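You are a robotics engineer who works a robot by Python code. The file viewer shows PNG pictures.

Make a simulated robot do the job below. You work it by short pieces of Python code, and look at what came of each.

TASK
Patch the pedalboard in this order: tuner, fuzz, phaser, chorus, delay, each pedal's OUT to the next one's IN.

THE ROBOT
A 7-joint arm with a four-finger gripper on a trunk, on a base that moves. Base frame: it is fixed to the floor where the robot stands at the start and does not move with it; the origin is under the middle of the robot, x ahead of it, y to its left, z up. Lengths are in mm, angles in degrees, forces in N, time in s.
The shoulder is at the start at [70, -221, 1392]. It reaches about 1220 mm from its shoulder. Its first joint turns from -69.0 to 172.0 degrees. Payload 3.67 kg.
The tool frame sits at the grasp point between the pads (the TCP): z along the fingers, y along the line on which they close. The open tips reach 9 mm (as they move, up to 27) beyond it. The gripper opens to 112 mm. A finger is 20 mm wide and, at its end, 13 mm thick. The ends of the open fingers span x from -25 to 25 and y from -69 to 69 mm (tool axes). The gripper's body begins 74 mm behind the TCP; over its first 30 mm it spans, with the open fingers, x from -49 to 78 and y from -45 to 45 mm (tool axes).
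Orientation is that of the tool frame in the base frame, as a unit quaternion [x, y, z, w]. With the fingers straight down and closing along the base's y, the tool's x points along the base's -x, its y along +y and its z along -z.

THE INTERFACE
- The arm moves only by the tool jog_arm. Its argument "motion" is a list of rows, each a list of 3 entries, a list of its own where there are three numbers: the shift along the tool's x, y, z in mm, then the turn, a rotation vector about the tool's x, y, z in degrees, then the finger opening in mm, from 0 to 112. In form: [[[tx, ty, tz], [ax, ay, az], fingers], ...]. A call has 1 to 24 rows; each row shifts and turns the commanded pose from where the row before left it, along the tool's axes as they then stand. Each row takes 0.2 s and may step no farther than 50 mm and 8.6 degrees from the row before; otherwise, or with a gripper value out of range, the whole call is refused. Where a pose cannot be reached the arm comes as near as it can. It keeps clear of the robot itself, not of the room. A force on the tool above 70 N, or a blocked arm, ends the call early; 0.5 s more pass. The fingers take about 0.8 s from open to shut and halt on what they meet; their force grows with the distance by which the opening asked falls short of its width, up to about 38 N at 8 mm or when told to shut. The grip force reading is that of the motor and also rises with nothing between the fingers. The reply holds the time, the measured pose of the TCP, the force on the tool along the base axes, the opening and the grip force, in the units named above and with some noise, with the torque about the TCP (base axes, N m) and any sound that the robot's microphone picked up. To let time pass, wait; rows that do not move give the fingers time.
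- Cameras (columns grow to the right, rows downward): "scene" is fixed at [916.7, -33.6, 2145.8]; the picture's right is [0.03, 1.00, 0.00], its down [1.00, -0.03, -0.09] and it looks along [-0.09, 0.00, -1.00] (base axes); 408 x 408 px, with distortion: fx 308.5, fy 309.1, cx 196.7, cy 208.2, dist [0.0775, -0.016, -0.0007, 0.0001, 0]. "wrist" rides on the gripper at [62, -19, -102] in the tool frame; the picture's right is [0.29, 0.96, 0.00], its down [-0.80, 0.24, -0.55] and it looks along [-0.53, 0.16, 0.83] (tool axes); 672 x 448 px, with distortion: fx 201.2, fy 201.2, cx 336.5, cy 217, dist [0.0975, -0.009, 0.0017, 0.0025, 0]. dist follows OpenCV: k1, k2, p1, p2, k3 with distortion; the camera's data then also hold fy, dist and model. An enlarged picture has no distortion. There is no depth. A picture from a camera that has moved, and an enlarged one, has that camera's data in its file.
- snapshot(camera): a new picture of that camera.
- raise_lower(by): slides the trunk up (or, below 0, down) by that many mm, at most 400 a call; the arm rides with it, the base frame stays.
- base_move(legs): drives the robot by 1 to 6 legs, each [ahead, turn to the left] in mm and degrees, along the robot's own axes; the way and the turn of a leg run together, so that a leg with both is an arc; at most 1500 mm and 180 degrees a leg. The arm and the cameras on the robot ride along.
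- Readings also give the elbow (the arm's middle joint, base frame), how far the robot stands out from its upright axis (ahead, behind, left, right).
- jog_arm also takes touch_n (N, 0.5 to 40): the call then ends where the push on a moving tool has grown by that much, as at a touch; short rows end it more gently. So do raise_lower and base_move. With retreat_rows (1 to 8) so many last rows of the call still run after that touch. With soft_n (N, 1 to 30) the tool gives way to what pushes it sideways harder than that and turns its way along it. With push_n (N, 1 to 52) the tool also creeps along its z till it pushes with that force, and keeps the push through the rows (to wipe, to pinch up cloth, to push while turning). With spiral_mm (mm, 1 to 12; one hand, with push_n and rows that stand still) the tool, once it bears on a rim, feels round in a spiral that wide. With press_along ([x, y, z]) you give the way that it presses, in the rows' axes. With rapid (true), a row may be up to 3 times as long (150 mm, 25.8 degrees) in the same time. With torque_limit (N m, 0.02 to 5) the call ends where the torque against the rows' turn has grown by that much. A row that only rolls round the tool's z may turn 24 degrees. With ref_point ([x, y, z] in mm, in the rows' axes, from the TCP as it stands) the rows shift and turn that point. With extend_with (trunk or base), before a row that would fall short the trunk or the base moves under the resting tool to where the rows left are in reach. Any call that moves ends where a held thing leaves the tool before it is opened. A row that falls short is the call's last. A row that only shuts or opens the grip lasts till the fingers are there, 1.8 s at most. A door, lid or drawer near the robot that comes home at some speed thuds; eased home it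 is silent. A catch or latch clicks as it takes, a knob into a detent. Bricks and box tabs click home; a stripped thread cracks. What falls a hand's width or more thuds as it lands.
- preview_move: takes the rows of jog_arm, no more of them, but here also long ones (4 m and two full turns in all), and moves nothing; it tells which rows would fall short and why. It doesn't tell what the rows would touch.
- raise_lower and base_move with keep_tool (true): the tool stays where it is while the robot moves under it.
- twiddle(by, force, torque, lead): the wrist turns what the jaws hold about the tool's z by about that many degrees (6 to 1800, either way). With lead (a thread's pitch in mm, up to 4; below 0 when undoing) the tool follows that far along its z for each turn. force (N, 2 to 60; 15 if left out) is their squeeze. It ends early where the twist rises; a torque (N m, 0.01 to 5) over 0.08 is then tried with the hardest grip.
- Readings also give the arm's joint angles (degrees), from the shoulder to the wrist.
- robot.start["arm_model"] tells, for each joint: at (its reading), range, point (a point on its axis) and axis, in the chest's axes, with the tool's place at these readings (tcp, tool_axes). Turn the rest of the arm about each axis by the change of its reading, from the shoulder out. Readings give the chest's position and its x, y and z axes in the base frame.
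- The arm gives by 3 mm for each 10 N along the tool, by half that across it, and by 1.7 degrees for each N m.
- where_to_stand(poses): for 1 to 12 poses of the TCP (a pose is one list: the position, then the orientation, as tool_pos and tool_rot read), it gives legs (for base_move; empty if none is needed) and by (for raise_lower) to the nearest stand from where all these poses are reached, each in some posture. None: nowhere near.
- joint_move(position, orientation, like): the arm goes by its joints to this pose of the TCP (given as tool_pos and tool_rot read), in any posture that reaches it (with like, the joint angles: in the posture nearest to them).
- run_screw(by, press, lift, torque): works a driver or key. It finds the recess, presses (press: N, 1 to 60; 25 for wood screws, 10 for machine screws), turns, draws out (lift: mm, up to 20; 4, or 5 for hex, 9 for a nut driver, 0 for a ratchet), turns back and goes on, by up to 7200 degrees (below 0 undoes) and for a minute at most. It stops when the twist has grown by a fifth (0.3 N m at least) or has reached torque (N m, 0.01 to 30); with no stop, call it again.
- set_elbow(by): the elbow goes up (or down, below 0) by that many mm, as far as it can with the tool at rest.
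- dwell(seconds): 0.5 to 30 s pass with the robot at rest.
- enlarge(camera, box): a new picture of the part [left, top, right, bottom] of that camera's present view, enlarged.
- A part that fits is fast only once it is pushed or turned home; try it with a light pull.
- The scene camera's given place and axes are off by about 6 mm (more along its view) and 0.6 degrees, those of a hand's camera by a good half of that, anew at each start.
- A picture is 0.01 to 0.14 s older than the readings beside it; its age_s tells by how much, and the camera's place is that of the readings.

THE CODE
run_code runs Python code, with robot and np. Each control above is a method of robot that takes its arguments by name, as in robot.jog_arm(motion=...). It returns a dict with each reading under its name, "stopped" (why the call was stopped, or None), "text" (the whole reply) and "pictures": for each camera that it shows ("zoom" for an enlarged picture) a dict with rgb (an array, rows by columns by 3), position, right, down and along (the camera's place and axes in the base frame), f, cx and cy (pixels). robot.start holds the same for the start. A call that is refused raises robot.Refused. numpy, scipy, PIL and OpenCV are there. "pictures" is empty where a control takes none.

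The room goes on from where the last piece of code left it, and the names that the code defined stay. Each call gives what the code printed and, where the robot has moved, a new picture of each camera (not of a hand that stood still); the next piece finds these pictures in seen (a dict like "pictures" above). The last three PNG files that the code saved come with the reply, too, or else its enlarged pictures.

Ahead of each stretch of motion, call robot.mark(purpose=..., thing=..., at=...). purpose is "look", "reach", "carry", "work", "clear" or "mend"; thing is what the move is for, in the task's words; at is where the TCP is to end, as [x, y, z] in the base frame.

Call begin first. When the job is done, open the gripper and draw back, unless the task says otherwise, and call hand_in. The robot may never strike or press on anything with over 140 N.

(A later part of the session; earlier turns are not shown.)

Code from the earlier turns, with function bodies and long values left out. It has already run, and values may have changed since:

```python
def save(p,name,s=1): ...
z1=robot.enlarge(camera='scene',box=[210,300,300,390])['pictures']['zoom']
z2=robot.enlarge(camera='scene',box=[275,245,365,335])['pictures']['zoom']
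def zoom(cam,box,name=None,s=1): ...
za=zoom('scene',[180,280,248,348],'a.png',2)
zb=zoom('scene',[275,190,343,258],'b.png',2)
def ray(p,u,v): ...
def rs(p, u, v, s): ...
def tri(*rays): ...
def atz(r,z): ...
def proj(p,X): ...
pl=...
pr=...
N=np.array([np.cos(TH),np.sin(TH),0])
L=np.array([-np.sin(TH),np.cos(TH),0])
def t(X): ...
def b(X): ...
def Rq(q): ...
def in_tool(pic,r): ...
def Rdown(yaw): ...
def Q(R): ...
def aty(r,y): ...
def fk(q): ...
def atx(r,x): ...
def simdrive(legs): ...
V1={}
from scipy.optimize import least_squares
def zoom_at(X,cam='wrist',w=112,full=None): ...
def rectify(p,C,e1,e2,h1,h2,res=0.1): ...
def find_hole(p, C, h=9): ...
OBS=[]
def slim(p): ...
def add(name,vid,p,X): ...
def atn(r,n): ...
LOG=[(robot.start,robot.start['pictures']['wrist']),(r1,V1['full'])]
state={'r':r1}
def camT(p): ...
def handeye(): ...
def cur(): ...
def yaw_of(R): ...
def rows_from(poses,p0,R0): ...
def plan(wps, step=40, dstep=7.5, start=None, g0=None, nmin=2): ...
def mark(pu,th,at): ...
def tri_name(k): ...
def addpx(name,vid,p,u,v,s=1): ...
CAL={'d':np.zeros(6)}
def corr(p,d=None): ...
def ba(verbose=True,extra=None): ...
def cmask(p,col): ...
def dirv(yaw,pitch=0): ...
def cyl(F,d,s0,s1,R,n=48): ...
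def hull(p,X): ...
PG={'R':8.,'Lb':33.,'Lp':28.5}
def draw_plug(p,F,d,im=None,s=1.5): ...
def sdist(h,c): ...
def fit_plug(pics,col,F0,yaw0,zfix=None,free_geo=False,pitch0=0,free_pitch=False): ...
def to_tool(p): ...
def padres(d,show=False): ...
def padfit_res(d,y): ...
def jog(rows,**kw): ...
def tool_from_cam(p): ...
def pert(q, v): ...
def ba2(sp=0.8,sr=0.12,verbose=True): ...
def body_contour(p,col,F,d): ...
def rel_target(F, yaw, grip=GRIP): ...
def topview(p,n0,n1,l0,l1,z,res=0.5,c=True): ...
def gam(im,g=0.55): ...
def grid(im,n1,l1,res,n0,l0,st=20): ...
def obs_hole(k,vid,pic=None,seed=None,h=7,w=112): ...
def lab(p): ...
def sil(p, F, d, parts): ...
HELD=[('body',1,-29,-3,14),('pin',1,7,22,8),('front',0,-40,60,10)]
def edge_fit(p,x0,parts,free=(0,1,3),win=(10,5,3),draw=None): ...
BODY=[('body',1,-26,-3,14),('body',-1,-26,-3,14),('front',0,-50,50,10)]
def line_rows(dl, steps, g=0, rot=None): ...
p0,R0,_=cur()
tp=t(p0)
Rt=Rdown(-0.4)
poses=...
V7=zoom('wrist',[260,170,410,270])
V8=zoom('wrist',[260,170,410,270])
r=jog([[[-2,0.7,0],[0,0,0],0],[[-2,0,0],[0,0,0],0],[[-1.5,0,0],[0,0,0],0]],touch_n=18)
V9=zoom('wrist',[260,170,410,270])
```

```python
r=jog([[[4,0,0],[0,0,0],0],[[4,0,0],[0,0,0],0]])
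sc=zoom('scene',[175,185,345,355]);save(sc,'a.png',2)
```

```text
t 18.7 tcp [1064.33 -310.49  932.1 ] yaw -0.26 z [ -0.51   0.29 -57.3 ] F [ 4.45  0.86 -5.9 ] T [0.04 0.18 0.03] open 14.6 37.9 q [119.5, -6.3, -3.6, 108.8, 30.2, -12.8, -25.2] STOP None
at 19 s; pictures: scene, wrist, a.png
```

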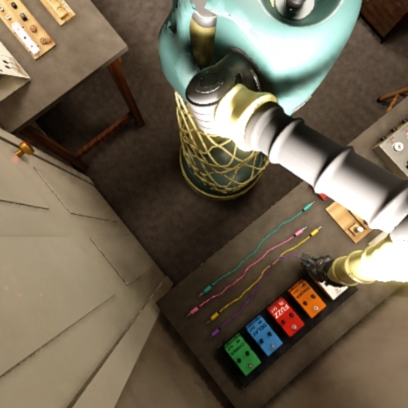

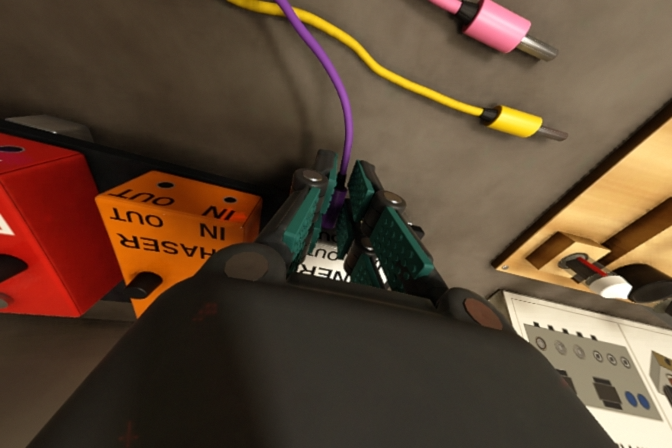

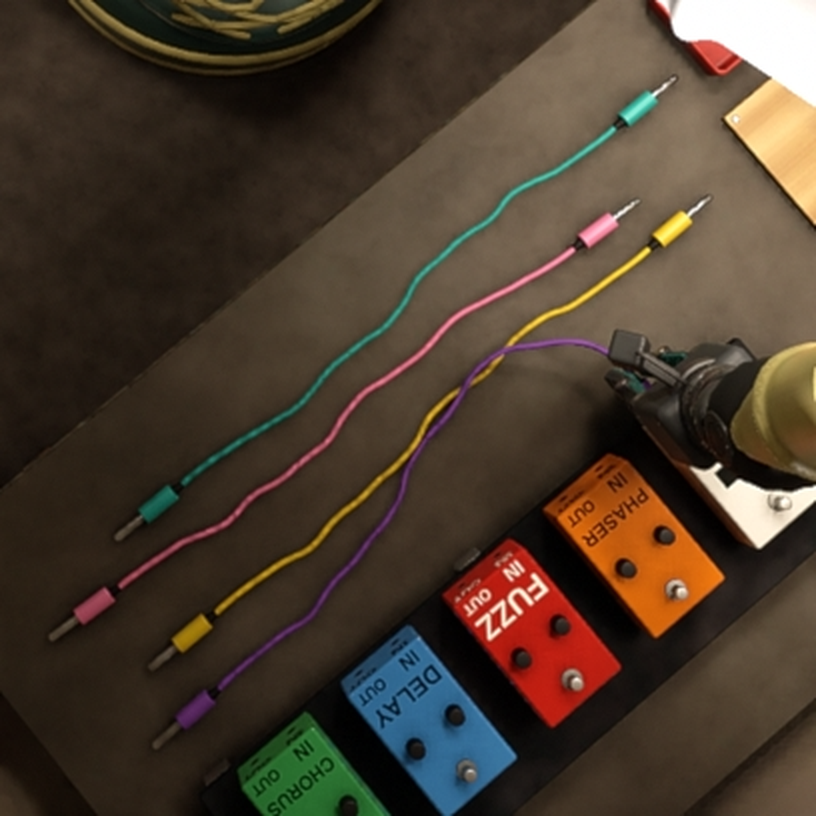

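```python
# tie the scene camera to the wrist-camera frame
sob=[(CAL['P'][k],zz,((a[0]+.5)/s-.5,(a[1]+.5)/s-.5)) for k,zz,a,s in [('chorus_out',za,(570,757),2),('chorus_in',za,(661,680),2),('delay_out',z1,(180,118),1),('delay_in',z1,(213,90),1),('fuzz_out',z1,(277,35),1),('fuzz_in',z1,(309,7),1),('phaser_out',z2,(80,198),1),('phaser_in',z2,(115,170),1),('tuner_out',z2,(175,118),1),('tuner_in',z2,(211,89),1),('x_pur',zb,(563,585),2),('x_yel',zb,(571,425),2),('x_screw',zb,(630,233),2)]]
for a1,a2 in [((74,91),(66,448)),((456,95),(233,203)),((242,419),(312,524))]:
    X=atz(rs(pert(corr(V1['c']),CAL['pv'][1]),*a1,1.5),865);sob.append((X,za,((a2[0]+.5)/2-.5,(a2[1]+.5)/2-.5)))
so=least_squares(lambda d:np.r_[np.concatenate([(proj(corr(p_,d),X)[0]-uv)/p_['f']*1280/0.7 for X,p_,uv in sob]),d[:3]/8,d[3:]/0.6],np.zeros(6),loss='soft_l1')
DS=so.x;print(DS,so.fun*.7)
def scn(p,u,v,s=1,z=865.5): return t(atz(rs(corr(p,DS),u,v,s),z))
for k,v in pl.items(): print(k,[scn(za,*a,2) for a in v])
for k,v in pr.items(): print(k,[scn(zb,*a,2) for a in v])
print('now',scn(sc,155,745,2),scn(sc,181,720,2),scn(sc,211,698,2))
def release(extra=[]):
    tp=t(cur()[0]);R0=cur()[1]
    return [[[-1.5,0,0.5],[0,0,0],26]]
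mark('clear','purple plug in tuner OUT',[1055,-315,975])
r=jog([[[-1.5,0,0.5],[0,0,0],27],[[2,0,-10],[0,0,0],27]])
mark('reach','purple cable, right plug',[1046,-753,888])
r=jog(plan([([1055,-320,975],Rdown(-3),30),([1035,-540,990],Rdown(-45),32),([1043,-735,950],Rdown(-86),32),([1045,-752,925],Rdown(-89),32)],g0=27))
V10={'full':state['full']}
V10['a']=zoom_at(b([1046,-775,866]),full=state['full'],w=150);save(gam(V10['a']['rgb'],0.6),'a.png',1.5)
```

```text
[ 2.24 -3.29 -1.17  0.54  0.04 -0.01] [ 0.27  0.12  0.3  -0.14 -0.75 -0.21  0.4  -1.33 -0.78  0.01  0.93 -0.83  0.36  0.86 -0.85  0.21  0.57 -0.3  -1.87  0.23  0.3  -0.34 -0.43  0.06
  1.32  0.43 -0.05  0.61 -1.45 -0.21  0.2   0.34  0.2  -0.29 -0.1   0.64  0.05 -0.01]
tealL [array([ 894.22, -722.69,  865.5 ]), array([ 893.59, -694.28,  865.5 ]), array([ 893.36, -662.17,  865.5 ])]
pinkL [array([ 920.89, -816.8 ,  865.5 ]), array([ 922.92, -789.09,  865.5 ]), array([ 924.22, -755.51,  865.5 ])]
yelL [array([ 992.1 , -768.73,  865.5 ]), array([ 991.29, -739.47,  865.5 ]), array([ 992.48, -706.12,  865.5 ])]
purL [array([1044.89, -806.12,  865.5 ]), array([1044.48, -778.18,  865.5 ]), array([1043.58, -744.13,  865.5 ])]
tealR [array([ 897.44, -103.55,  865.5 ]), array([ 896.95, -131.64,  865.5 ]), array([ 895.83, -166.44,  865.5 ])]
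pinkR [array([ 956.27, -198.71,  865.5 ]), array([ 954.53, -226.81,  865.5 ]), array([ 952.05, -260.07,  865.5 ])]
yelR [array([ 992.82, -148.58,  865.5 ]), array([ 992.72, -176.86,  865.5 ]), array([ 992.16, -211.02,  865.5 ])]
purR [array([1032.1 , -186.94,  865.5 ]), array([1032.68, -215.23,  865.5 ]), array([1032.74, -248.89,  865.5 ])]
now [1041.42 -803.98  865.5 ] [1039.61 -774.72  865.5 ] [1041.75 -744.34  865.5 ]
t 20.3 tcp [1060.12 -309.39  940.8 ] yaw -0.15 z [  0.03  -0.25 -57.3 ] F [-0.39 -0.84 -0.2 ] T [-0.02  0.02 -0.01] open 26.7 0.1 q [120.6, -6.6, -3.5, 109.9, 30.1, -12.3, -25.0] STOP None
t 23.6 tcp [1043.07 -751.27  921.8 ] yaw -89.04 z [  0.05   0.41 -57.3 ] F [ 0.67 -0.77  0.2 ] T [ 0.01  0.01 -0.01] open 31.6 0.1 q [110.7, 17.1, -32.6, 90.6, 52.1, -32.3, 14.5] STOP None
at 24 s; pictures: scene, wrist, a.png
```

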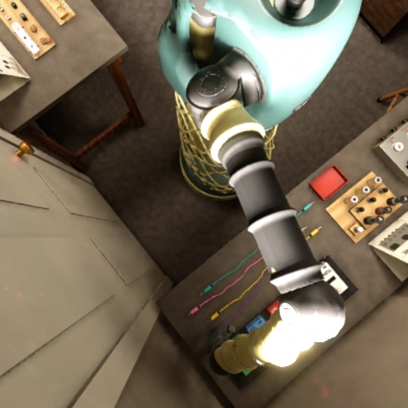

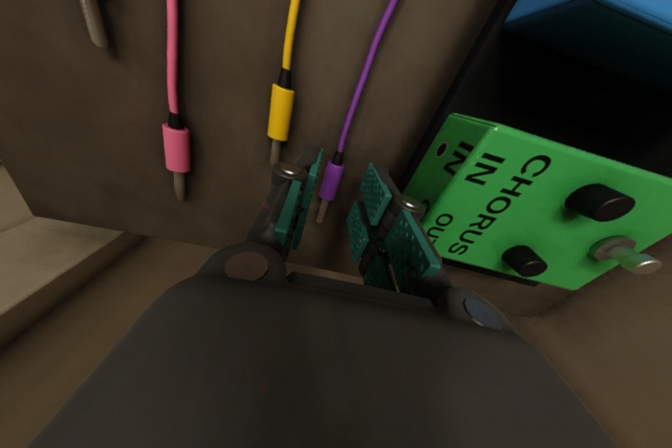

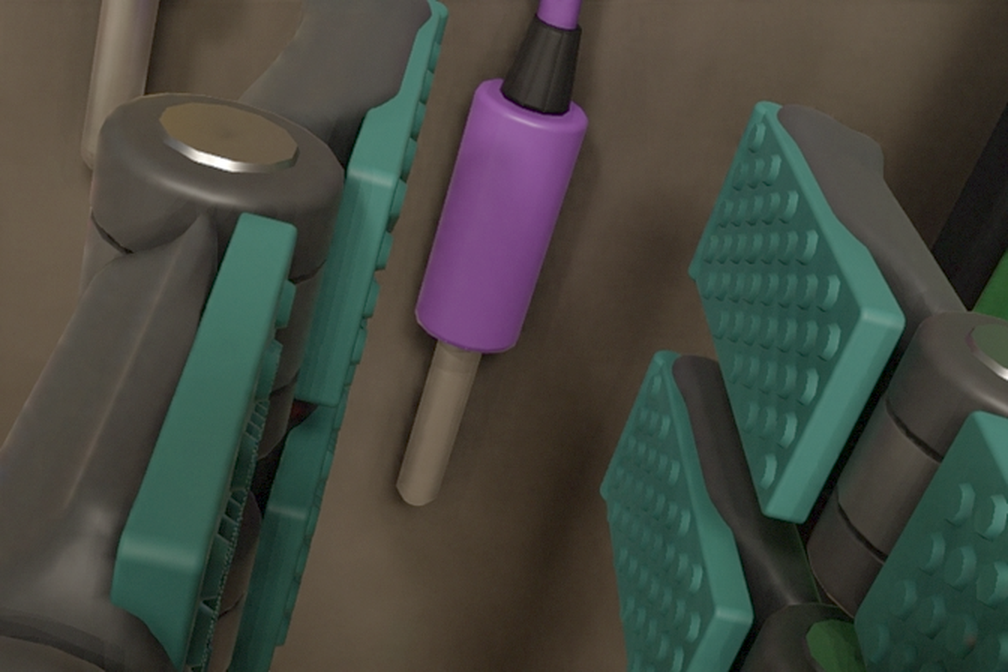

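```python
PG.update(Rp=2.95)
ZP=866.0
def locate(pic,col,F0,yaw0):
    x=fit_plug([pic],col,[F0[0],F0[1],ZP],yaw0,zfix=ZP)
    xe,im=edge_fit(pic,[x[0],x[1],ZP,x[3],0],BODY,free=(0,1,3,5),win=(8,4,2))
    o,R=tool_from_cam(pic);print('in tool',R.T@(b(xe[:3])-o),'dyaw %.2f'%(xe[3]-yaw_of(R)),'cam tool',t(o))
    return xe,im
xe,im=locate(V10['a'],'pur',[1042,-778],-89);save(im,'a.png')
save(obs_hole('chorus_in',10,h=9),'b.png')
GRIP=np.array([-28.,0,22.8])
print(rel_target(xe[:3],xe[3],GRIP)[0])
```

```text
plug pur front [1040.8  -775.73  866.  ] yaw -88.33 pitch 0.00 R 7.00 Lb 30.00 inliers 0.85
edge fit [1040.78 -776.    866.    -88.44    0.      7.14    2.95] inl 1.00
in tool [-22.78  -2.19  56.37] dyaw 0.51 cam tool [1042.46 -753.52  922.51]
chorus_in [1091.27 -706.08  905.87] r 3.81
[1040.62 -745.77  888.09]
at 24 s; pictures: a.png, b.png
```

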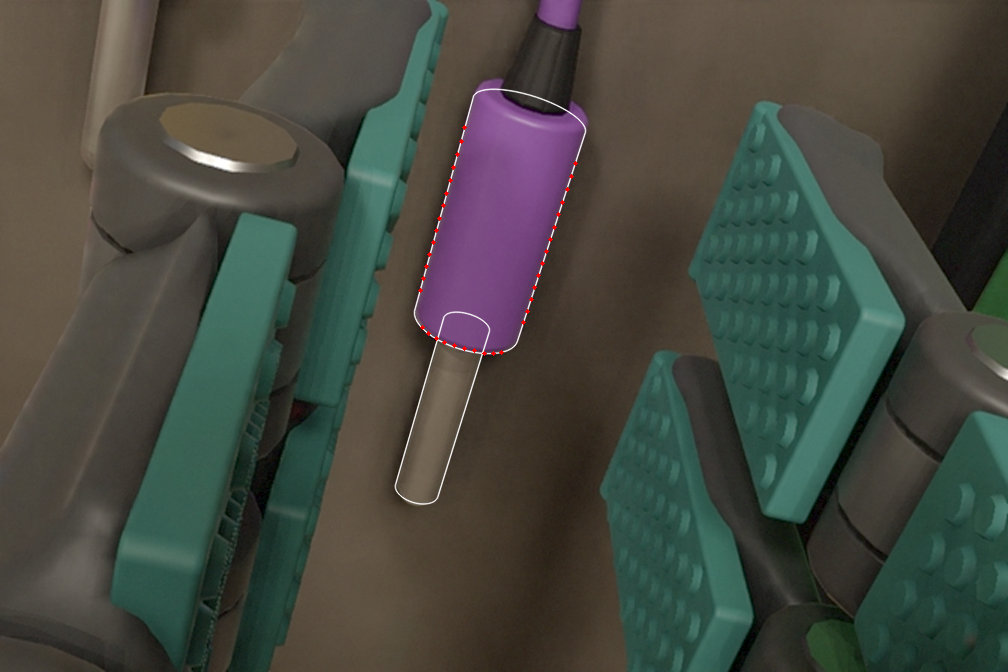

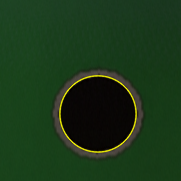

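```python
tg,Rt=rel_target(xe[:3],xe[3],GRIP)
mark('reach','purple cable, right plug',tg)
r=jog(plan([(tg+[0,0,14],Rt,30),(tg,Rt,27)],step=15,g0=32))
Va=zoom_at(b(xe[:3]),full=state['full'],w=150)
xe2,im=edge_fit(Va,[*xe[:2],ZP,xe[3],0],BODY,free=(0,1,3,5),win=(14,8,4,2));save(im,'a.png')
o,R=tool_from_cam(Va);print('in tool',R.T@(b(xe2[:3])-o),xe2[3]-yaw_of(R),t(o))
```

```text
t 24.9 tcp [1040.04 -747.67  887.5 ] yaw -88.68 z [ -0.2  -0.1 -57.3] F [ 0.54 -0.29  0.  ] T [ 0.   -0.01 -0.01] open 26.9 0.1 q [107.7, 17.9, -30.5, 89.1, 52.5, -30.2, 14.3] STOP None
edge fit [1040.87 -775.02  866.    -88.57    0.      7.12    2.95] inl 1.00
in tool [-27.04  -0.08  22.21] 0.15515475291675784 [1040.42 -747.93  888.14]
at 25 s; pictures: scene, wrist, a.png
```

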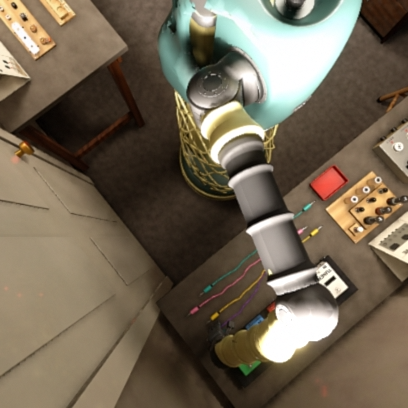

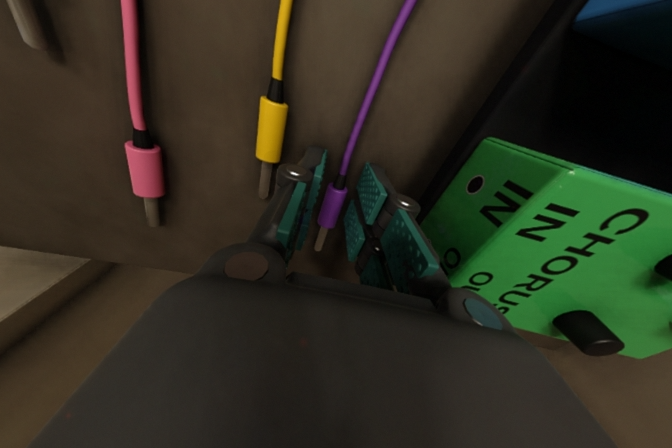

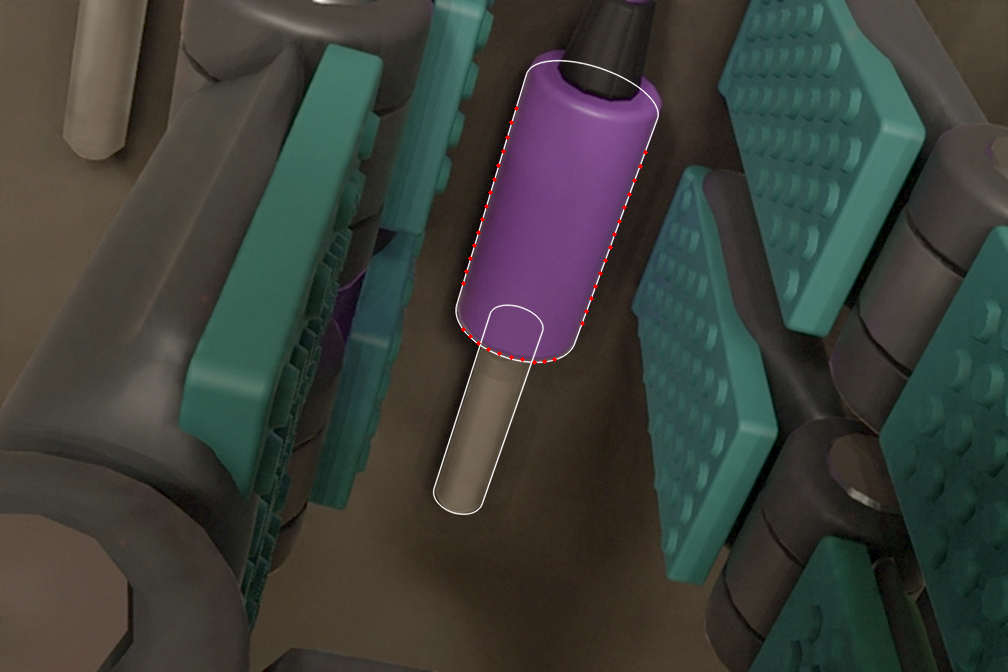

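```python
Vx=obs_hole('chorus_in',11,h=9)
r=jog([[[0.8,0,0],[0,0,0],20],[[0,0,0],[0,0,0],0]])
assert 13<r['opening']<16
mark('carry','purple cable plug to fuzz IN',[1064,-489,930])
r=jog(plan([([1034,-740,925],Rdown(-84),0),([1003,-620,965],Rdown(-45),0),([1005,-505,945],Rdown(-6),0),([1021,-489,931],Rdown(0),0)],g0=0,step=32))
def look_jack(k,vid,others,zt):
    g=zoom('wrist',[260,180,410,280])
    vs=[obs_hole(k,vid,h=8)]+[obs_hole(k2,vid,h=8) for k2 in others]
    ba2(verbose=False)
    o,R=tool_from_cam(g);F=t(o+R@[-27.5,0,zt]);xh,im=edge_fit(g,[*F,yaw_of(R),0],HELD,win=(10,5,3))
    print('held',R.T@(b(xh[:3])-o),'dyaw %.2f'%(xh[3]-yaw_of(R)),'tool',t(o),'yaw %.2f'%yaw_of(R),'pv',CAL['pv'][vid])
    ob=[q for q in OBS if q[0]==k and q[1]==vid][-1]
    nf=t(CAL['P'][k])[0]-CAL['pv'][vid][0];H=t(atn(ray(corr(ob[2]),ob[3],ob[4]),nf))
    tip=t(b(xh[:3])+28*dirv(xh[3]));print('hole',H,'tip',tip,'hole-tip',H-tip)
    save(im,'a.png');save(np.hstack(vs),'b.png')
    return H,tip,xh
H,tip,xh=look_jack('fuzz_in',12,['delay_in'],21.3)
```

```text
chorus_in [1091.27 -705.36  907.29] r 3.81
t 25.8 tcp [1041.87 -745.3   888.1 ] yaw -88.78 z [ -0.26  -0.   -57.3 ] F [-0.04  0.28  0.2 ] T [-0.03  0.03 -0.02] open 14.5 37.3 q [107.8, 17.9, -30.6, 89.2, 52.4, -30.4, 14.4] STOP None
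t 29.0 tcp [1019.05 -491.06  927.4 ] yaw 0.07 z [  0.14  -0.29 -57.3 ] F [ 1.26 -0.34  0.7 ] T [-0.04  0.    0.03] open 14.5 37.9 q [120.3, 11.6, -10.6, 111.8, 22.5, -8.3, -37.2] STOP None
fuzz_in [1091.37 -489.01  909.46] r 3.69
delay_in [1091.32 -596.94  909.41] r 3.71
cost 34.554952228013455 n 100 cal [-1.64  1.02 -2.3  -0.21  0.49  0.13] sd [0.26 0.72 1.11 0.1  0.09 0.06] tool [-0.07 -1.7  -2.48] pads [24.89  4.89 -0.1  10.   27.56]
n,z,slope,l0,s,p [1091.14  908.32    1.29 -272.18   38.15  108.32] [0.45 1.43 1.28 0.55 0.13 0.2 ]
edge fit [1045.89 -492.41  906.38   -0.02    0.      7.      2.95] inl 0.88
held [-26.26  -0.61  21.3 ] dyaw 0.03 tool [1019.6  -491.68  927.65] yaw -0.05 pv [-0.53  0.12 -0.59 -0.03  0.05  0.01]
hole [1091.68 -488.98  909.18] tip [1073.89 -492.42  906.38] hole-tip [17.79  3.44  2.79]
at 29 s; pictures: scene, wrist, a.png, b.png
```

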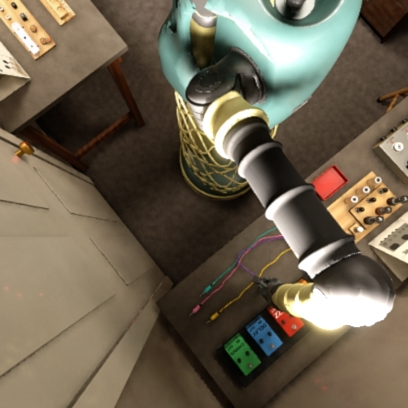

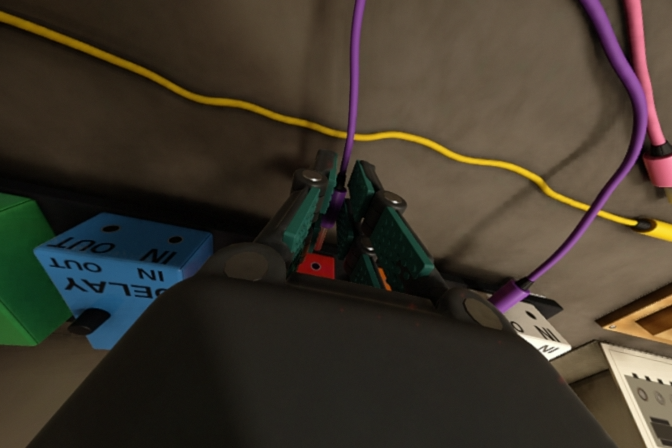

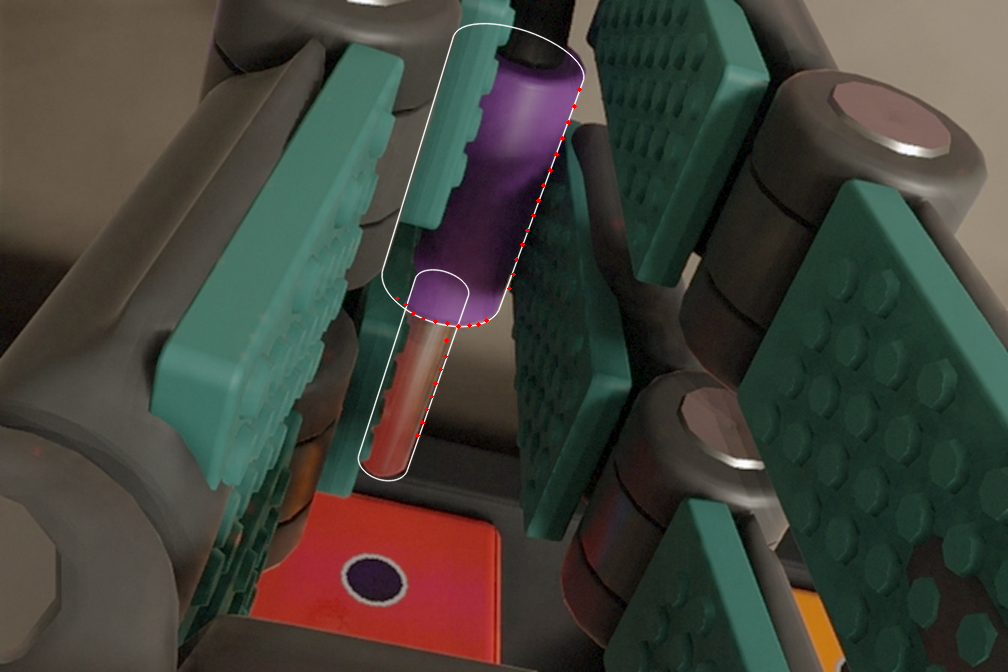

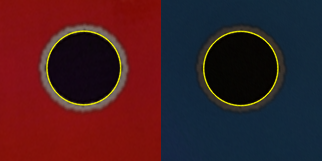

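```python
def approach(H,tip,xh,name,touch=15):
    e=H-tip;p0,R0,_=cur();tp=t(p0)
    o,R=tool_from_cam(state['full'])
    dy=-xh[3]  # bring the plug square to the face
    Rt=Rdown(yaw_of(R0)+dy)
    # keep the tip where it is under the turn
    tiptool=R.T@(b(tip)-o);sh=t(R0@tiptool-Rt@tiptool)
    base=tp+sh+[0,e[1],e[2]];D=e[0];state['seat']=base+[D+28,0,0]
    mark('work',name,state['seat'])
    ds=[D-9,D-5,D-2,D+1,D+4,D+9,D+14,D+19,D+23,D+27,D+30]
    poses=[(b(tp+(base-tp)*0.8+[max(D-13,1),0,0]),Rt,0)]+[(b(base+[d_,0,0]),Rt,0) for d_ in ds]
    r=jog(rows_from(poses,p0,R0),touch_n=touch)
    print('to seat',state['seat']-t(r['tool_pos']))
    save(gam(zoom('wrist',[260,170,410,270])['rgb'],0.6),'a.png',1.5)
    return r
r=approach(H,tip,xh,'purple plug into fuzz IN')
```

```text
t 31.9 tcp [1056.5  -486.84  933.5 ] yaw -0.15 z [ -0.15  -0.07 -57.3 ] F [ 4.74 -3.02 -0.2 ] T [-0.07 -0.14 -0.1 ] open 14.5 37.5 q [119.6, 9.3, -11.1, 107.2, 22.6, -13.2, -35.1] STOP stopped in row 12: the force on the tool changed by as much as was asked; the commanded pose now lies on the row's line, as far along as the tool got
{'stopped in row 12': "the force on the tool changed by as much as was asked; the commanded pose now lies on the row's line, as far along as the tool got"}
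to seat [ 8.39 -0.91 -3.17]
at 32 s; pictures: scene, wrist, a.png
```

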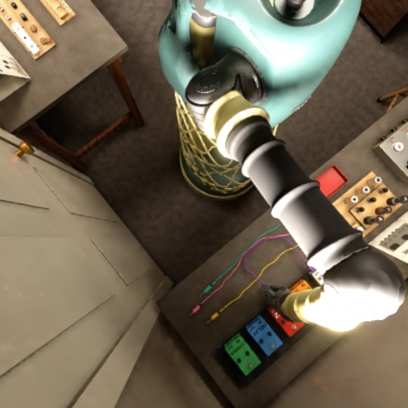

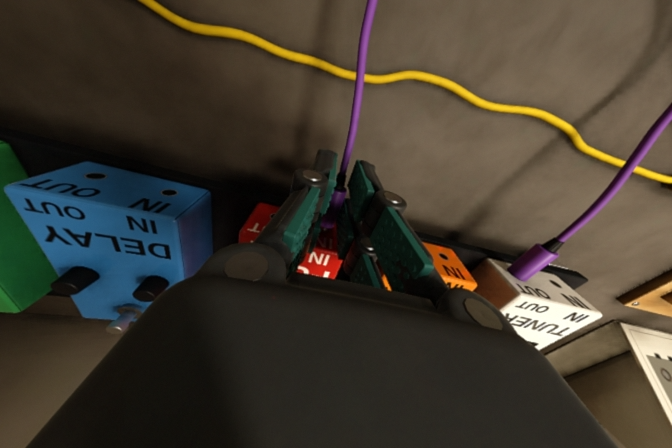

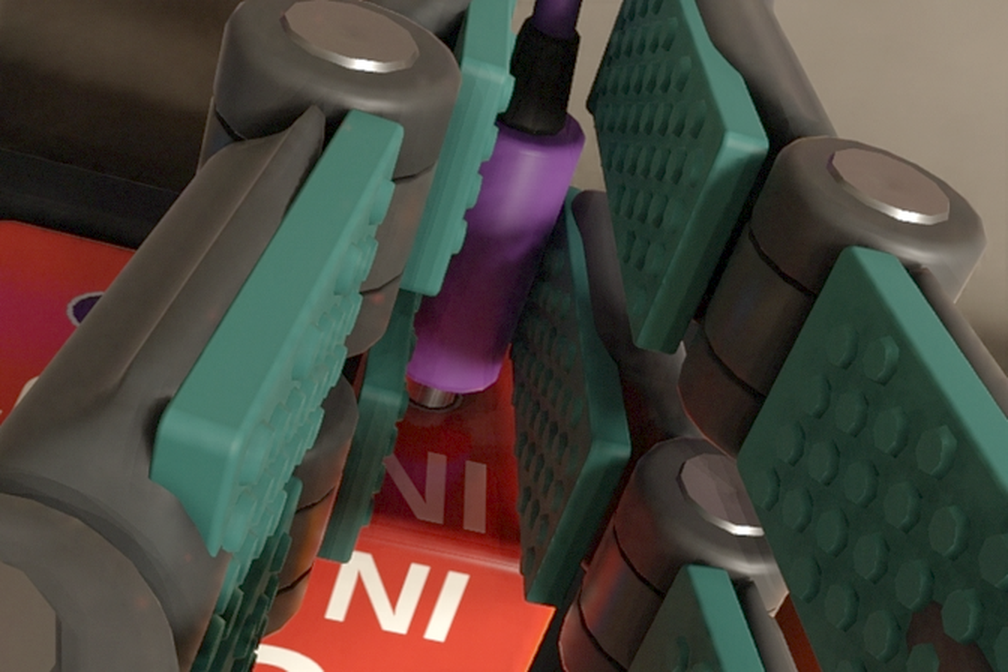

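```python
r=jog([[[-4,-0.5,0.4],[0,0,0],0],[[-4,0,0],[0,0,0],0],[[-4,0,0],[0,0,0],0],[[-3,0,0],[0,0,0],0],[[-2,0,0],[0,0,0],0]],touch_n=38)
save(gam(zoom('wrist',[260,170,410,270])['rgb'],0.6),'a.png',1.5)
```

```text
t 33.1 tcp [1063.44 -487.01  934.  ] yaw 0.11 z [ -0.58   0.44 -57.3 ] F [-19.09  -3.48  -0.6 ] T [-0.09  0.33 -0.11] open 14.5 37.9 q [119.1, 8.9, -11.3, 105.6, 22.4, -15.2, -34.6] STOP None
{'heard': 'snap'}
at 33 s; pictures: scene, wrist, a.png
```

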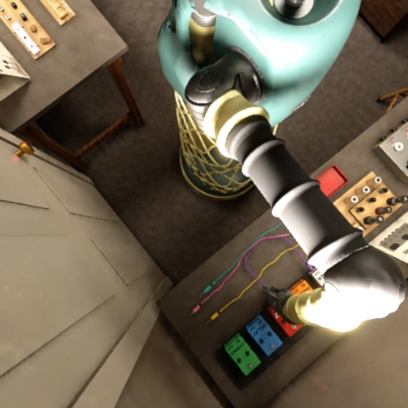

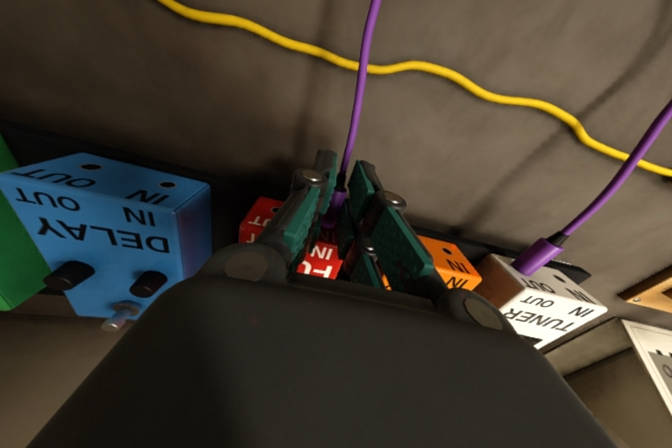

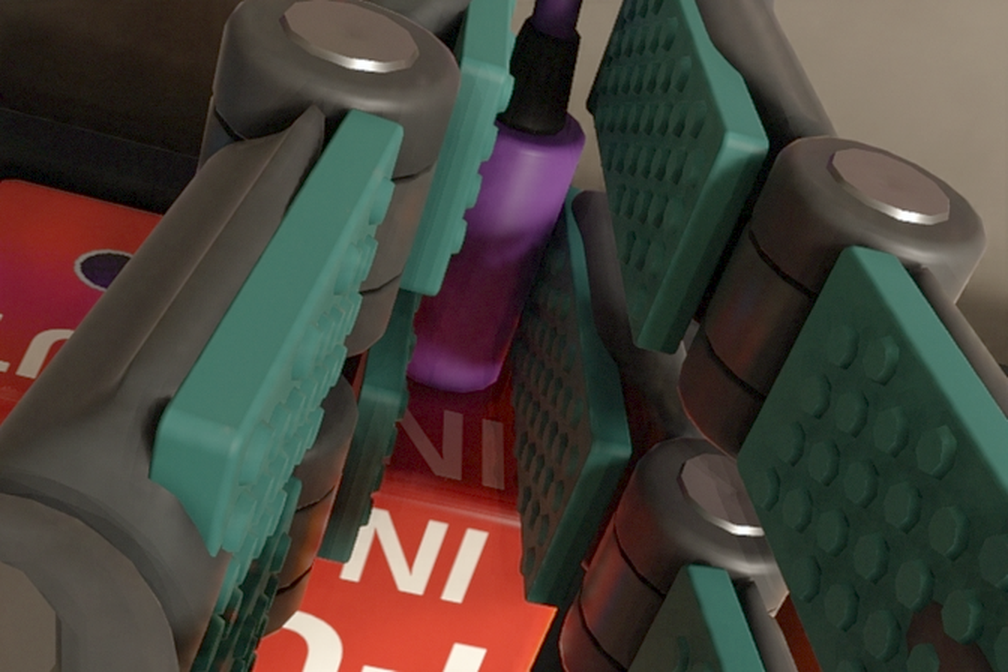

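```python
r=jog([[[5,0,0],[0,0,0],0],[[4.5,0,0],[0,0,0],0]])
def scene_top(name='a.png',n0=790,n1=1130,l0=-860,l1=-80,z=865.5,res=0.6):
    tiles=None
    full=robot.snapshot(camera='scene')['pictures']['scene']
    ims=[]
    ls=np.linspace(l1,l0,4)
    for i in range(3):
        C=b([(n0+n1)/2,(ls[i]+ls[i+1])/2,z]);p_=zoom_at(C,'scene',w=112,full=corr(full,DS))
        ims.append(rectify(corr(p_,DS),C,-L,-N,(ls[i]-ls[i+1])/2-res/2,(n1-n0)/2,res)[0])
    im=grid(gam(np.hstack(ims),0.75),n1,l1,res,n0,l0,40);save(im,name);return im
scene_top();
```

```text
t 33.7 tcp [1063.16 -487.05  933.5 ] yaw 0.10 z [  0.04   0.11 -57.3 ] F [-1.35 -3.88 -0.7 ] T [-0.1   0.05 -0.14] open 14.5 37.5 q [119.4, 9.4, -11.1, 106.3, 22.3, -13.9, -34.9] STOP None
at 34 s; pictures: scene, wrist, a.png
```

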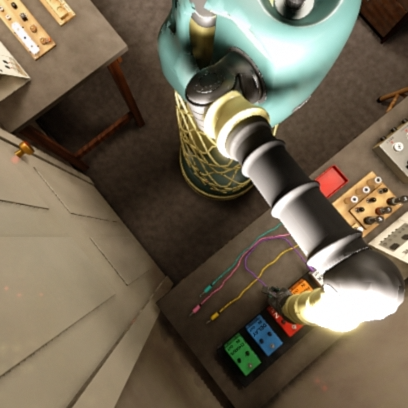

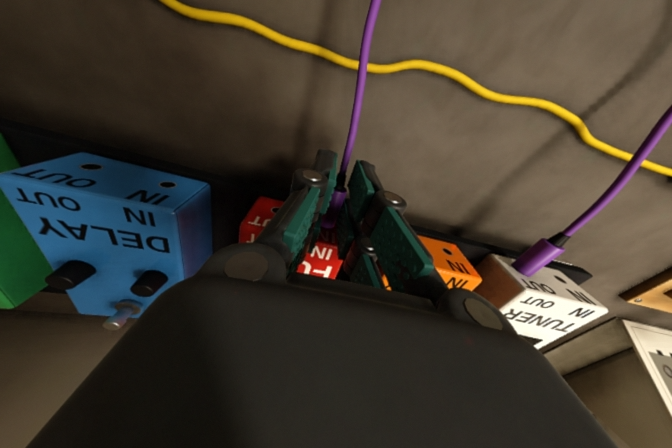

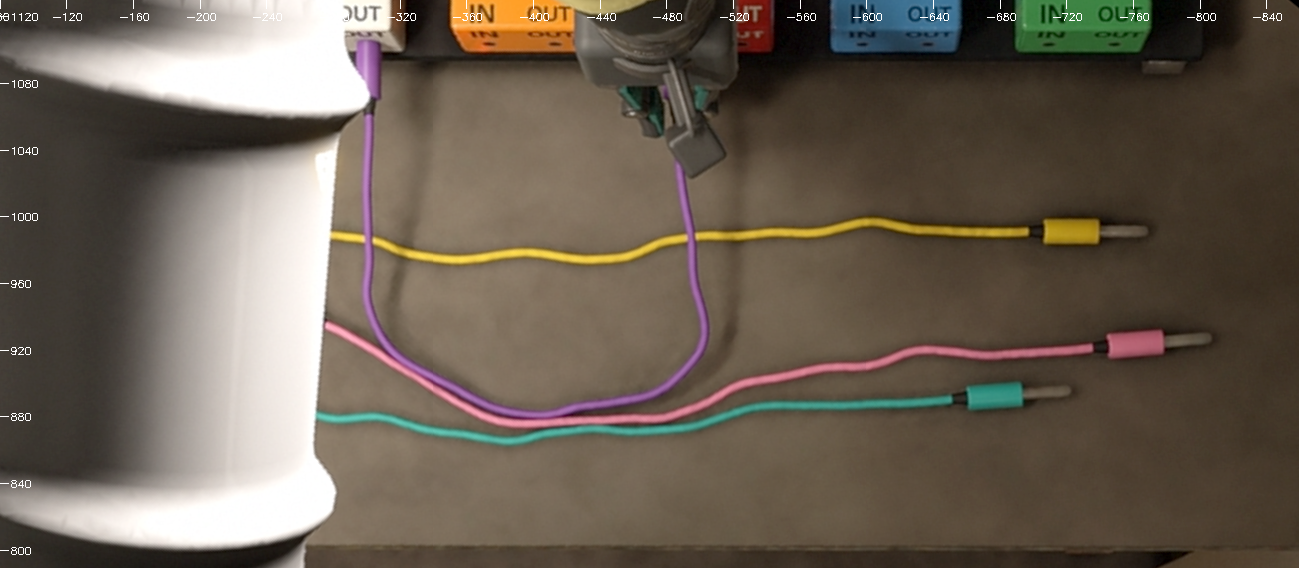

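```python
r=jog([[[2.5,-0.8,0],[0,0,0],0]])
assert r['tool_pos'] is not None and t(r['tool_pos'])[0]>1061.5 and t(r['contact_force'])[0]>1.5
mark('clear','purple plug in fuzz IN',[1056,-492,975])
r=jog([[[-1.5,0,0],[0,0,0],26],[[2,0,-10],[0,0,0],26]])
mark('reach','yellow cable, right plug',[991,-711,888])
r=jog(plan([([1055,-492,975],Rdown(-4),28),([1020,-610,980],Rdown(-48),32),([993,-700,950],Rdown(-86),32),([991,-711,926],Rdown(-90),32)],g0=26))
Va=zoom_at(b([991,-738,866]),full=state['full'],w=150)
xe,im=locate(Va,'yel',[991,-739],-90);save(im,'a.png')
```

```text
t 34.1 tcp [1062.69 -487.82  934.  ] yaw 0.21 z [  0.18   0.18 -57.3 ] F [ 5.43 -2.29 -1.3 ] T [-0.07 -0.05 -0.09] open 14.5 38.3 q [119.6, 9.6, -10.9, 106.6, 22.2, -13.5, -35.1] STOP None
t 35.1 tcp [1058.7  -487.27  944.5 ] yaw 0.21 z [  0.22   0.29 -57.3 ] F [0.06 0.08 0.7 ] T [ 0.02 -0.03  0.02] open 26.1 0.0 q [120.7, 9.6, -11.1, 107.6, 22.0, -13.5, -35.1] STOP None
t 38.4 tcp [ 992.08 -711.12  926.6 ] yaw -90.17 z [ -0.1   -0.05 -57.3 ] F [-0.94  0.09 -0.1 ] T [0.01 0.03 0.02] open 32.2 0.1 q [115.9, 18.2, -29.6, 101.1, 53.1, -23.9, 10.8] STOP None
plug yel front [ 991.2 -738.1  866. ] yaw -90.34 pitch -0.00 R 7.00 Lb 30.00 inliers 0.60
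edge fit [ 990.92 -737.87  866.    -89.97    0.      7.17    2.95] inl 1.00
in tool [-25.59   0.16  60.09] dyaw 0.10 cam tool [ 990.83 -712.24  926.07]
at 38 s; pictures: scene, wrist, a.png
```

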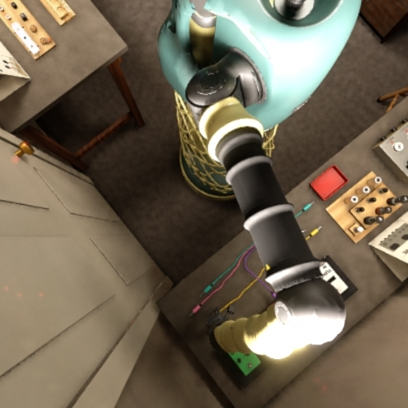

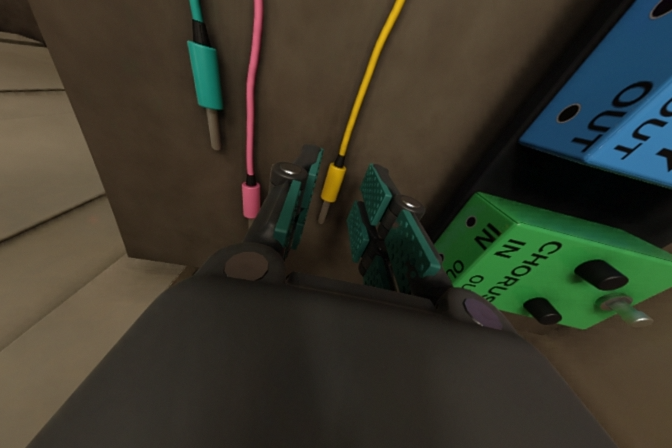

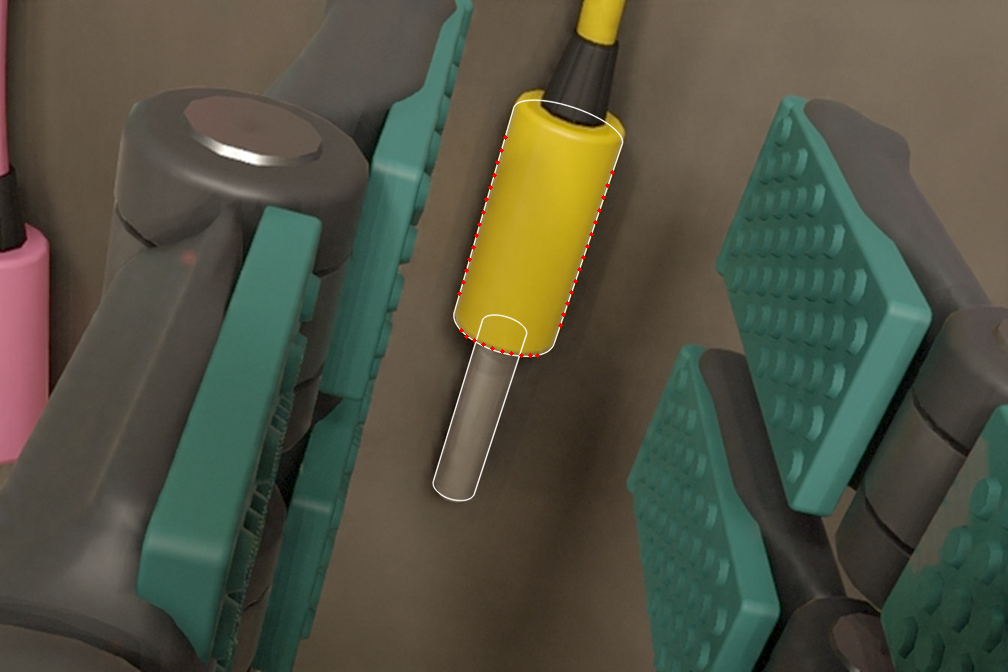

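```python
GRIP=np.array([-28.,0,22.3])
def grasp(xe,name,op=27):
    tg,Rt=rel_target(xe[:3],xe[3],GRIP);mark('reach',name,tg)
    rows=plan([(tg+[0,0,14],Rt,op+2),(tg,Rt,op)],step=15,g0=cur()[2])
    r=jog(rows+[[[0,0,0],[0,0,0],op-6],[[0,0,0],[0,0,0],0]])
    o,R=tool_from_cam(state['full']);print('cam tool',t(o),'z_tool',t(o)[2]-ZP)
    assert 13<r['opening']<16.5
    return t(o)[2]-ZP
zt=grasp(xe,'yellow cable, right plug')
mark('carry','yellow cable plug to fuzz OUT',[1064,-527,932])
r=jog(plan([([990,-703,922],Rdown(-84),0),([995,-615,950],Rdown(-42),0),([1012,-540,938],Rdown(-5),0),([1021,-527,932],Rdown(0),0)],g0=0,step=30))
H,tip,xh=look_jack('fuzz_out',13,['delay_in','delay_out'],zt)
```

```text
t 40.2 tcp [ 992.09 -708.48  889.6 ] yaw -89.55 z [ -0.15   0.05 -57.3 ] F [ 0.7   0.09 -0.4 ] T [-0.02 -0.04 -0.01] open 14.4 38.4 q [112.4, 19.5, -27.4, 99.1, 54.9, -22.5, 8.9] STOP None
{'mean force': [0.0, 0.08, 0.2]}
cam tool [ 991.44 -710.    889.59] z_tool 23.588566756759064
t 43.5 tcp [1020.44 -527.61  930.1 ] yaw -0.62 z [ -0.04  -0.11 -57.3 ] F [-0.94  0.09  0.  ] T [ 0.01  0.01 -0.01] open 14.4 37.6 q [120.6, 14.5, -12.4, 110.0, 19.0, -10.1, -36.4] STOP None
fuzz_out [1091.1  -526.57  909.73] r 3.69
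delay_in [1091.01 -596.63  909.48] r 3.38
  rejected
delay_out [1090.96 -634.2   909.79] r 3.69
cost 36.019615590791254 n 104 cal [-1.64  1.01 -2.36 -0.21  0.49  0.13] sd [0.25 0.72 1.11 0.1  0.09 0.05] tool [-0.03 -1.7  -2.53] pads [24.9   4.89 -0.08 10.01 27.59]
n,z,slope,l0,s,p [1091.17  908.51    1.2  -272.2    38.13  108.29] [0.43 1.42 1.25 0.55 0.12 0.2 ]
edge fit [1050.87 -528.29  905.7    -1.14    0.      7.      2.95] inl 0.81
held [-29.04  -0.09  23.59] dyaw -0.59 tool [1021.84 -527.85  929.29] yaw -0.55 pv [-0.57 -0.34 -0.44 -0.04  0.03 -0.03]
hole [1091.7  -526.49  909.18] tip [1078.87 -528.84  905.7 ] hole-tip [12.84  2.36  3.48]
at 43 s; pictures: scene, wrist, a.png, b.png
```

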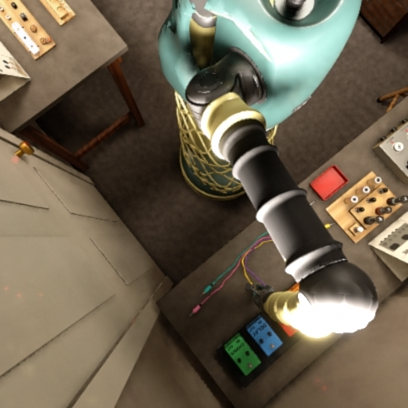

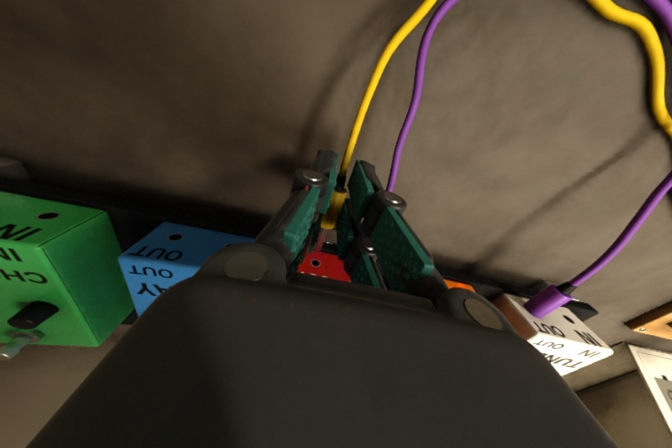

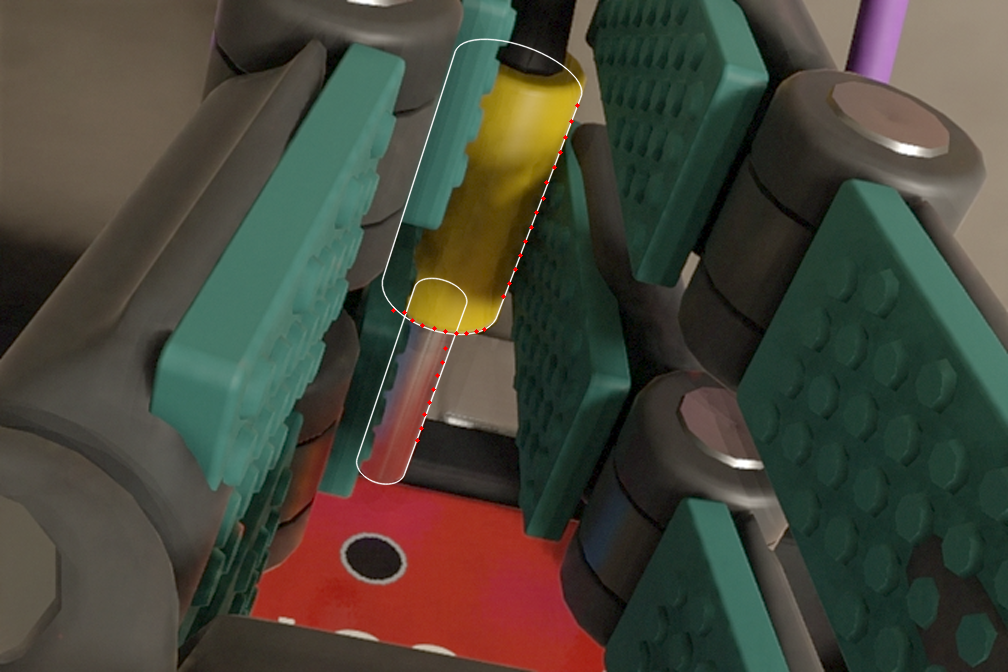

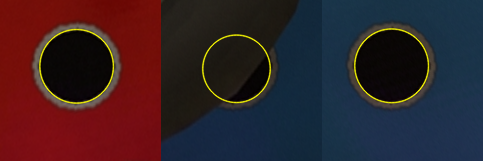

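```python
for r_,p_ in LOG[4:]:
    o,R=tool_from_cam(p_);print(r_['t'],t(r_['tool_pos']),t(o),r_['chest position'][2],t(r_['contact_force']))
DZ=1.0
def close_in(H,tip,xh,name,gap=5,frac=0.8):
    e=H-tip+[0,0,DZ];p0,R0,_=cur();tp=t(p0);o,R=tool_from_cam(state['full'])
    Rt=Rdown(yaw_of(R0)-xh[3]);tiptool=R.T@(b(tip)-o);sh=t(R0@tiptool-Rt@tiptool)
    dl=sh+[e[0]-gap,e[1]*frac,e[2]*frac];mark('work',name,tp+sh+e+[28,0,0])
    return jog(rows_from([(b(tp+dl*[.6,.8,.8]),Rt,0),(b(tp+dl),Rt,0)],p0,R0))
r=close_in(H,tip,xh,'yellow plug into fuzz OUT',gap=6)
H,tip,xh=look_jack('fuzz_out',14,['delay_out'],zt)
```

```text
9.2 [1032.34 -242.05  888.1 ] [1033.79 -243.33  887.53] 1391.8 [0.12 0.16 4.5 ]
10.2 [1032.61 -241.38  888.8 ] [1032.48 -242.25  889.72] 1391.7 [-0.29  0.6   0.3 ]
13.4 [1020.92 -310.63  931.1 ] [1020.48 -311.42  931.55] 1391.8 [-0.45  0.73  0.4 ]
15.3 [1043.51 -309.98  931.8 ] [1042.29 -310.02  930.8 ] 1391.7 [0.96 0.27 1.6 ]
17.4 [1061.29 -310.17  932.6 ] [1061.29 -311.53  932.03] 1393.9 [-9.81  5.29 -0.2 ]
18.1 [1064.41 -310.55  932.3 ] [1065.03 -310.63  932.56] 1393.9 [-15.     1.83  -1.  ]
18.7 [1064.33 -310.49  932.1 ] [1064.85 -310.29  931.94] 1392.6 [ 4.45  0.86 -5.9 ]
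20.3 [1060.12 -309.39  940.8 ] [1060.77 -310.17  941.25] 1392.4 [-0.39 -0.84 -0.2 ]
23.6 [1043.07 -751.27  921.8 ] [1042.46 -753.52  922.51] 1395.0 [ 0.67 -0.77  0.2 ]
24.9 [1040.04 -747.67  887.5 ] [1040.42 -747.93  888.14] 1394.9 [ 0.54 -0.29  0.  ]
25.8 [1041.87 -745.3   888.1 ] [1041.55 -748.27  888.44] 1395.0 [-0.04  0.28  0.2 ]
29.0 [1019.05 -491.06  927.4 ] [1019.6  -491.68  927.65] 1393.0 [ 1.26 -0.34  0.7 ]
31.9 [1056.5  -486.84  933.5 ] [1056.32 -488.39  934.38] 1392.8 [ 4.74 -3.02 -0.2 ]
33.1 [1063.44 -487.01  934.  ] [1062.91 -489.23  934.85] 1394.6 [-19.09  -3.48  -0.6 ]
33.7 [1063.16 -487.05  933.5 ] [1062.65 -488.42  933.88] 1392.7 [-1.35 -3.88 -0.7 ]
34.1 [1062.69 -487.82  934.  ] [1063.89 -488.52  934.09] 1393.5 [ 5.43 -2.29 -1.3 ]
35.1 [1058.7  -487.27  944.5 ] [1058.13 -488.87  943.45] 1394.2 [0.06 0.08 0.7 ]
38.4 [ 992.08 -711.12  926.6 ] [ 990.83 -712.24  926.07] 1392.0 [-0.94  0.09 -0.1 ]
40.2 [ 992.09 -708.48  889.6 ] [ 991.44 -710.    889.59] 1392.5 [ 0.7   0.09 -0.4 ]
43.5 [1020.44 -527.61  930.1 ] [1021.84 -527.85  929.29] 1392.5 [-0.94  0.09  0.  ]
t 44.3 tcp [1026.81 -525.07  932.  ] yaw 0.57 z [ -0.04  -0.11 -57.3 ] F [-0.05  0.42 -0.3 ] T [-0.04  0.03  0.01] open 14.4 37.2 q [120.8, 14.1, -12.4, 109.5, 18.5, -10.8, -36.7] STOP None
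fuzz_out [1091.14 -527.54  909.88] r 3.66
delay_out [1091.01 -635.18  910.05] r 3.70
cost 37.58189679537115 n 108 cal [-1.65  1.02 -2.4  -0.21  0.49  0.13] sd [0.25 0.72 1.11 0.1  0.09 0.05] tool [-0.01 -1.72 -2.56] pads [24.91  4.89 -0.06 10.01 27.6 ]
n,z,slope,l0,s,p [1091.22  908.63    1.09 -272.27   38.13  108.28] [0.42 1.4  1.23 0.54 0.12 0.2 ]
edge fit [1056.72 -526.97  908.6     0.33    0.      7.      2.95] inl 0.94
held [-29.01   0.03  23.59] dyaw -0.21 tool [1027.7  -527.18  932.18] yaw 0.54 pv [-0.5   0.38 -0.5   0.01  0.07 -0.01]
hole [1091.69 -527.45  909.33] tip [1084.72 -526.81  908.6 ] hole-tip [ 6.97 -0.64  0.73]
at 44 s; pictures: scene, wrist, a.png, b.png
```

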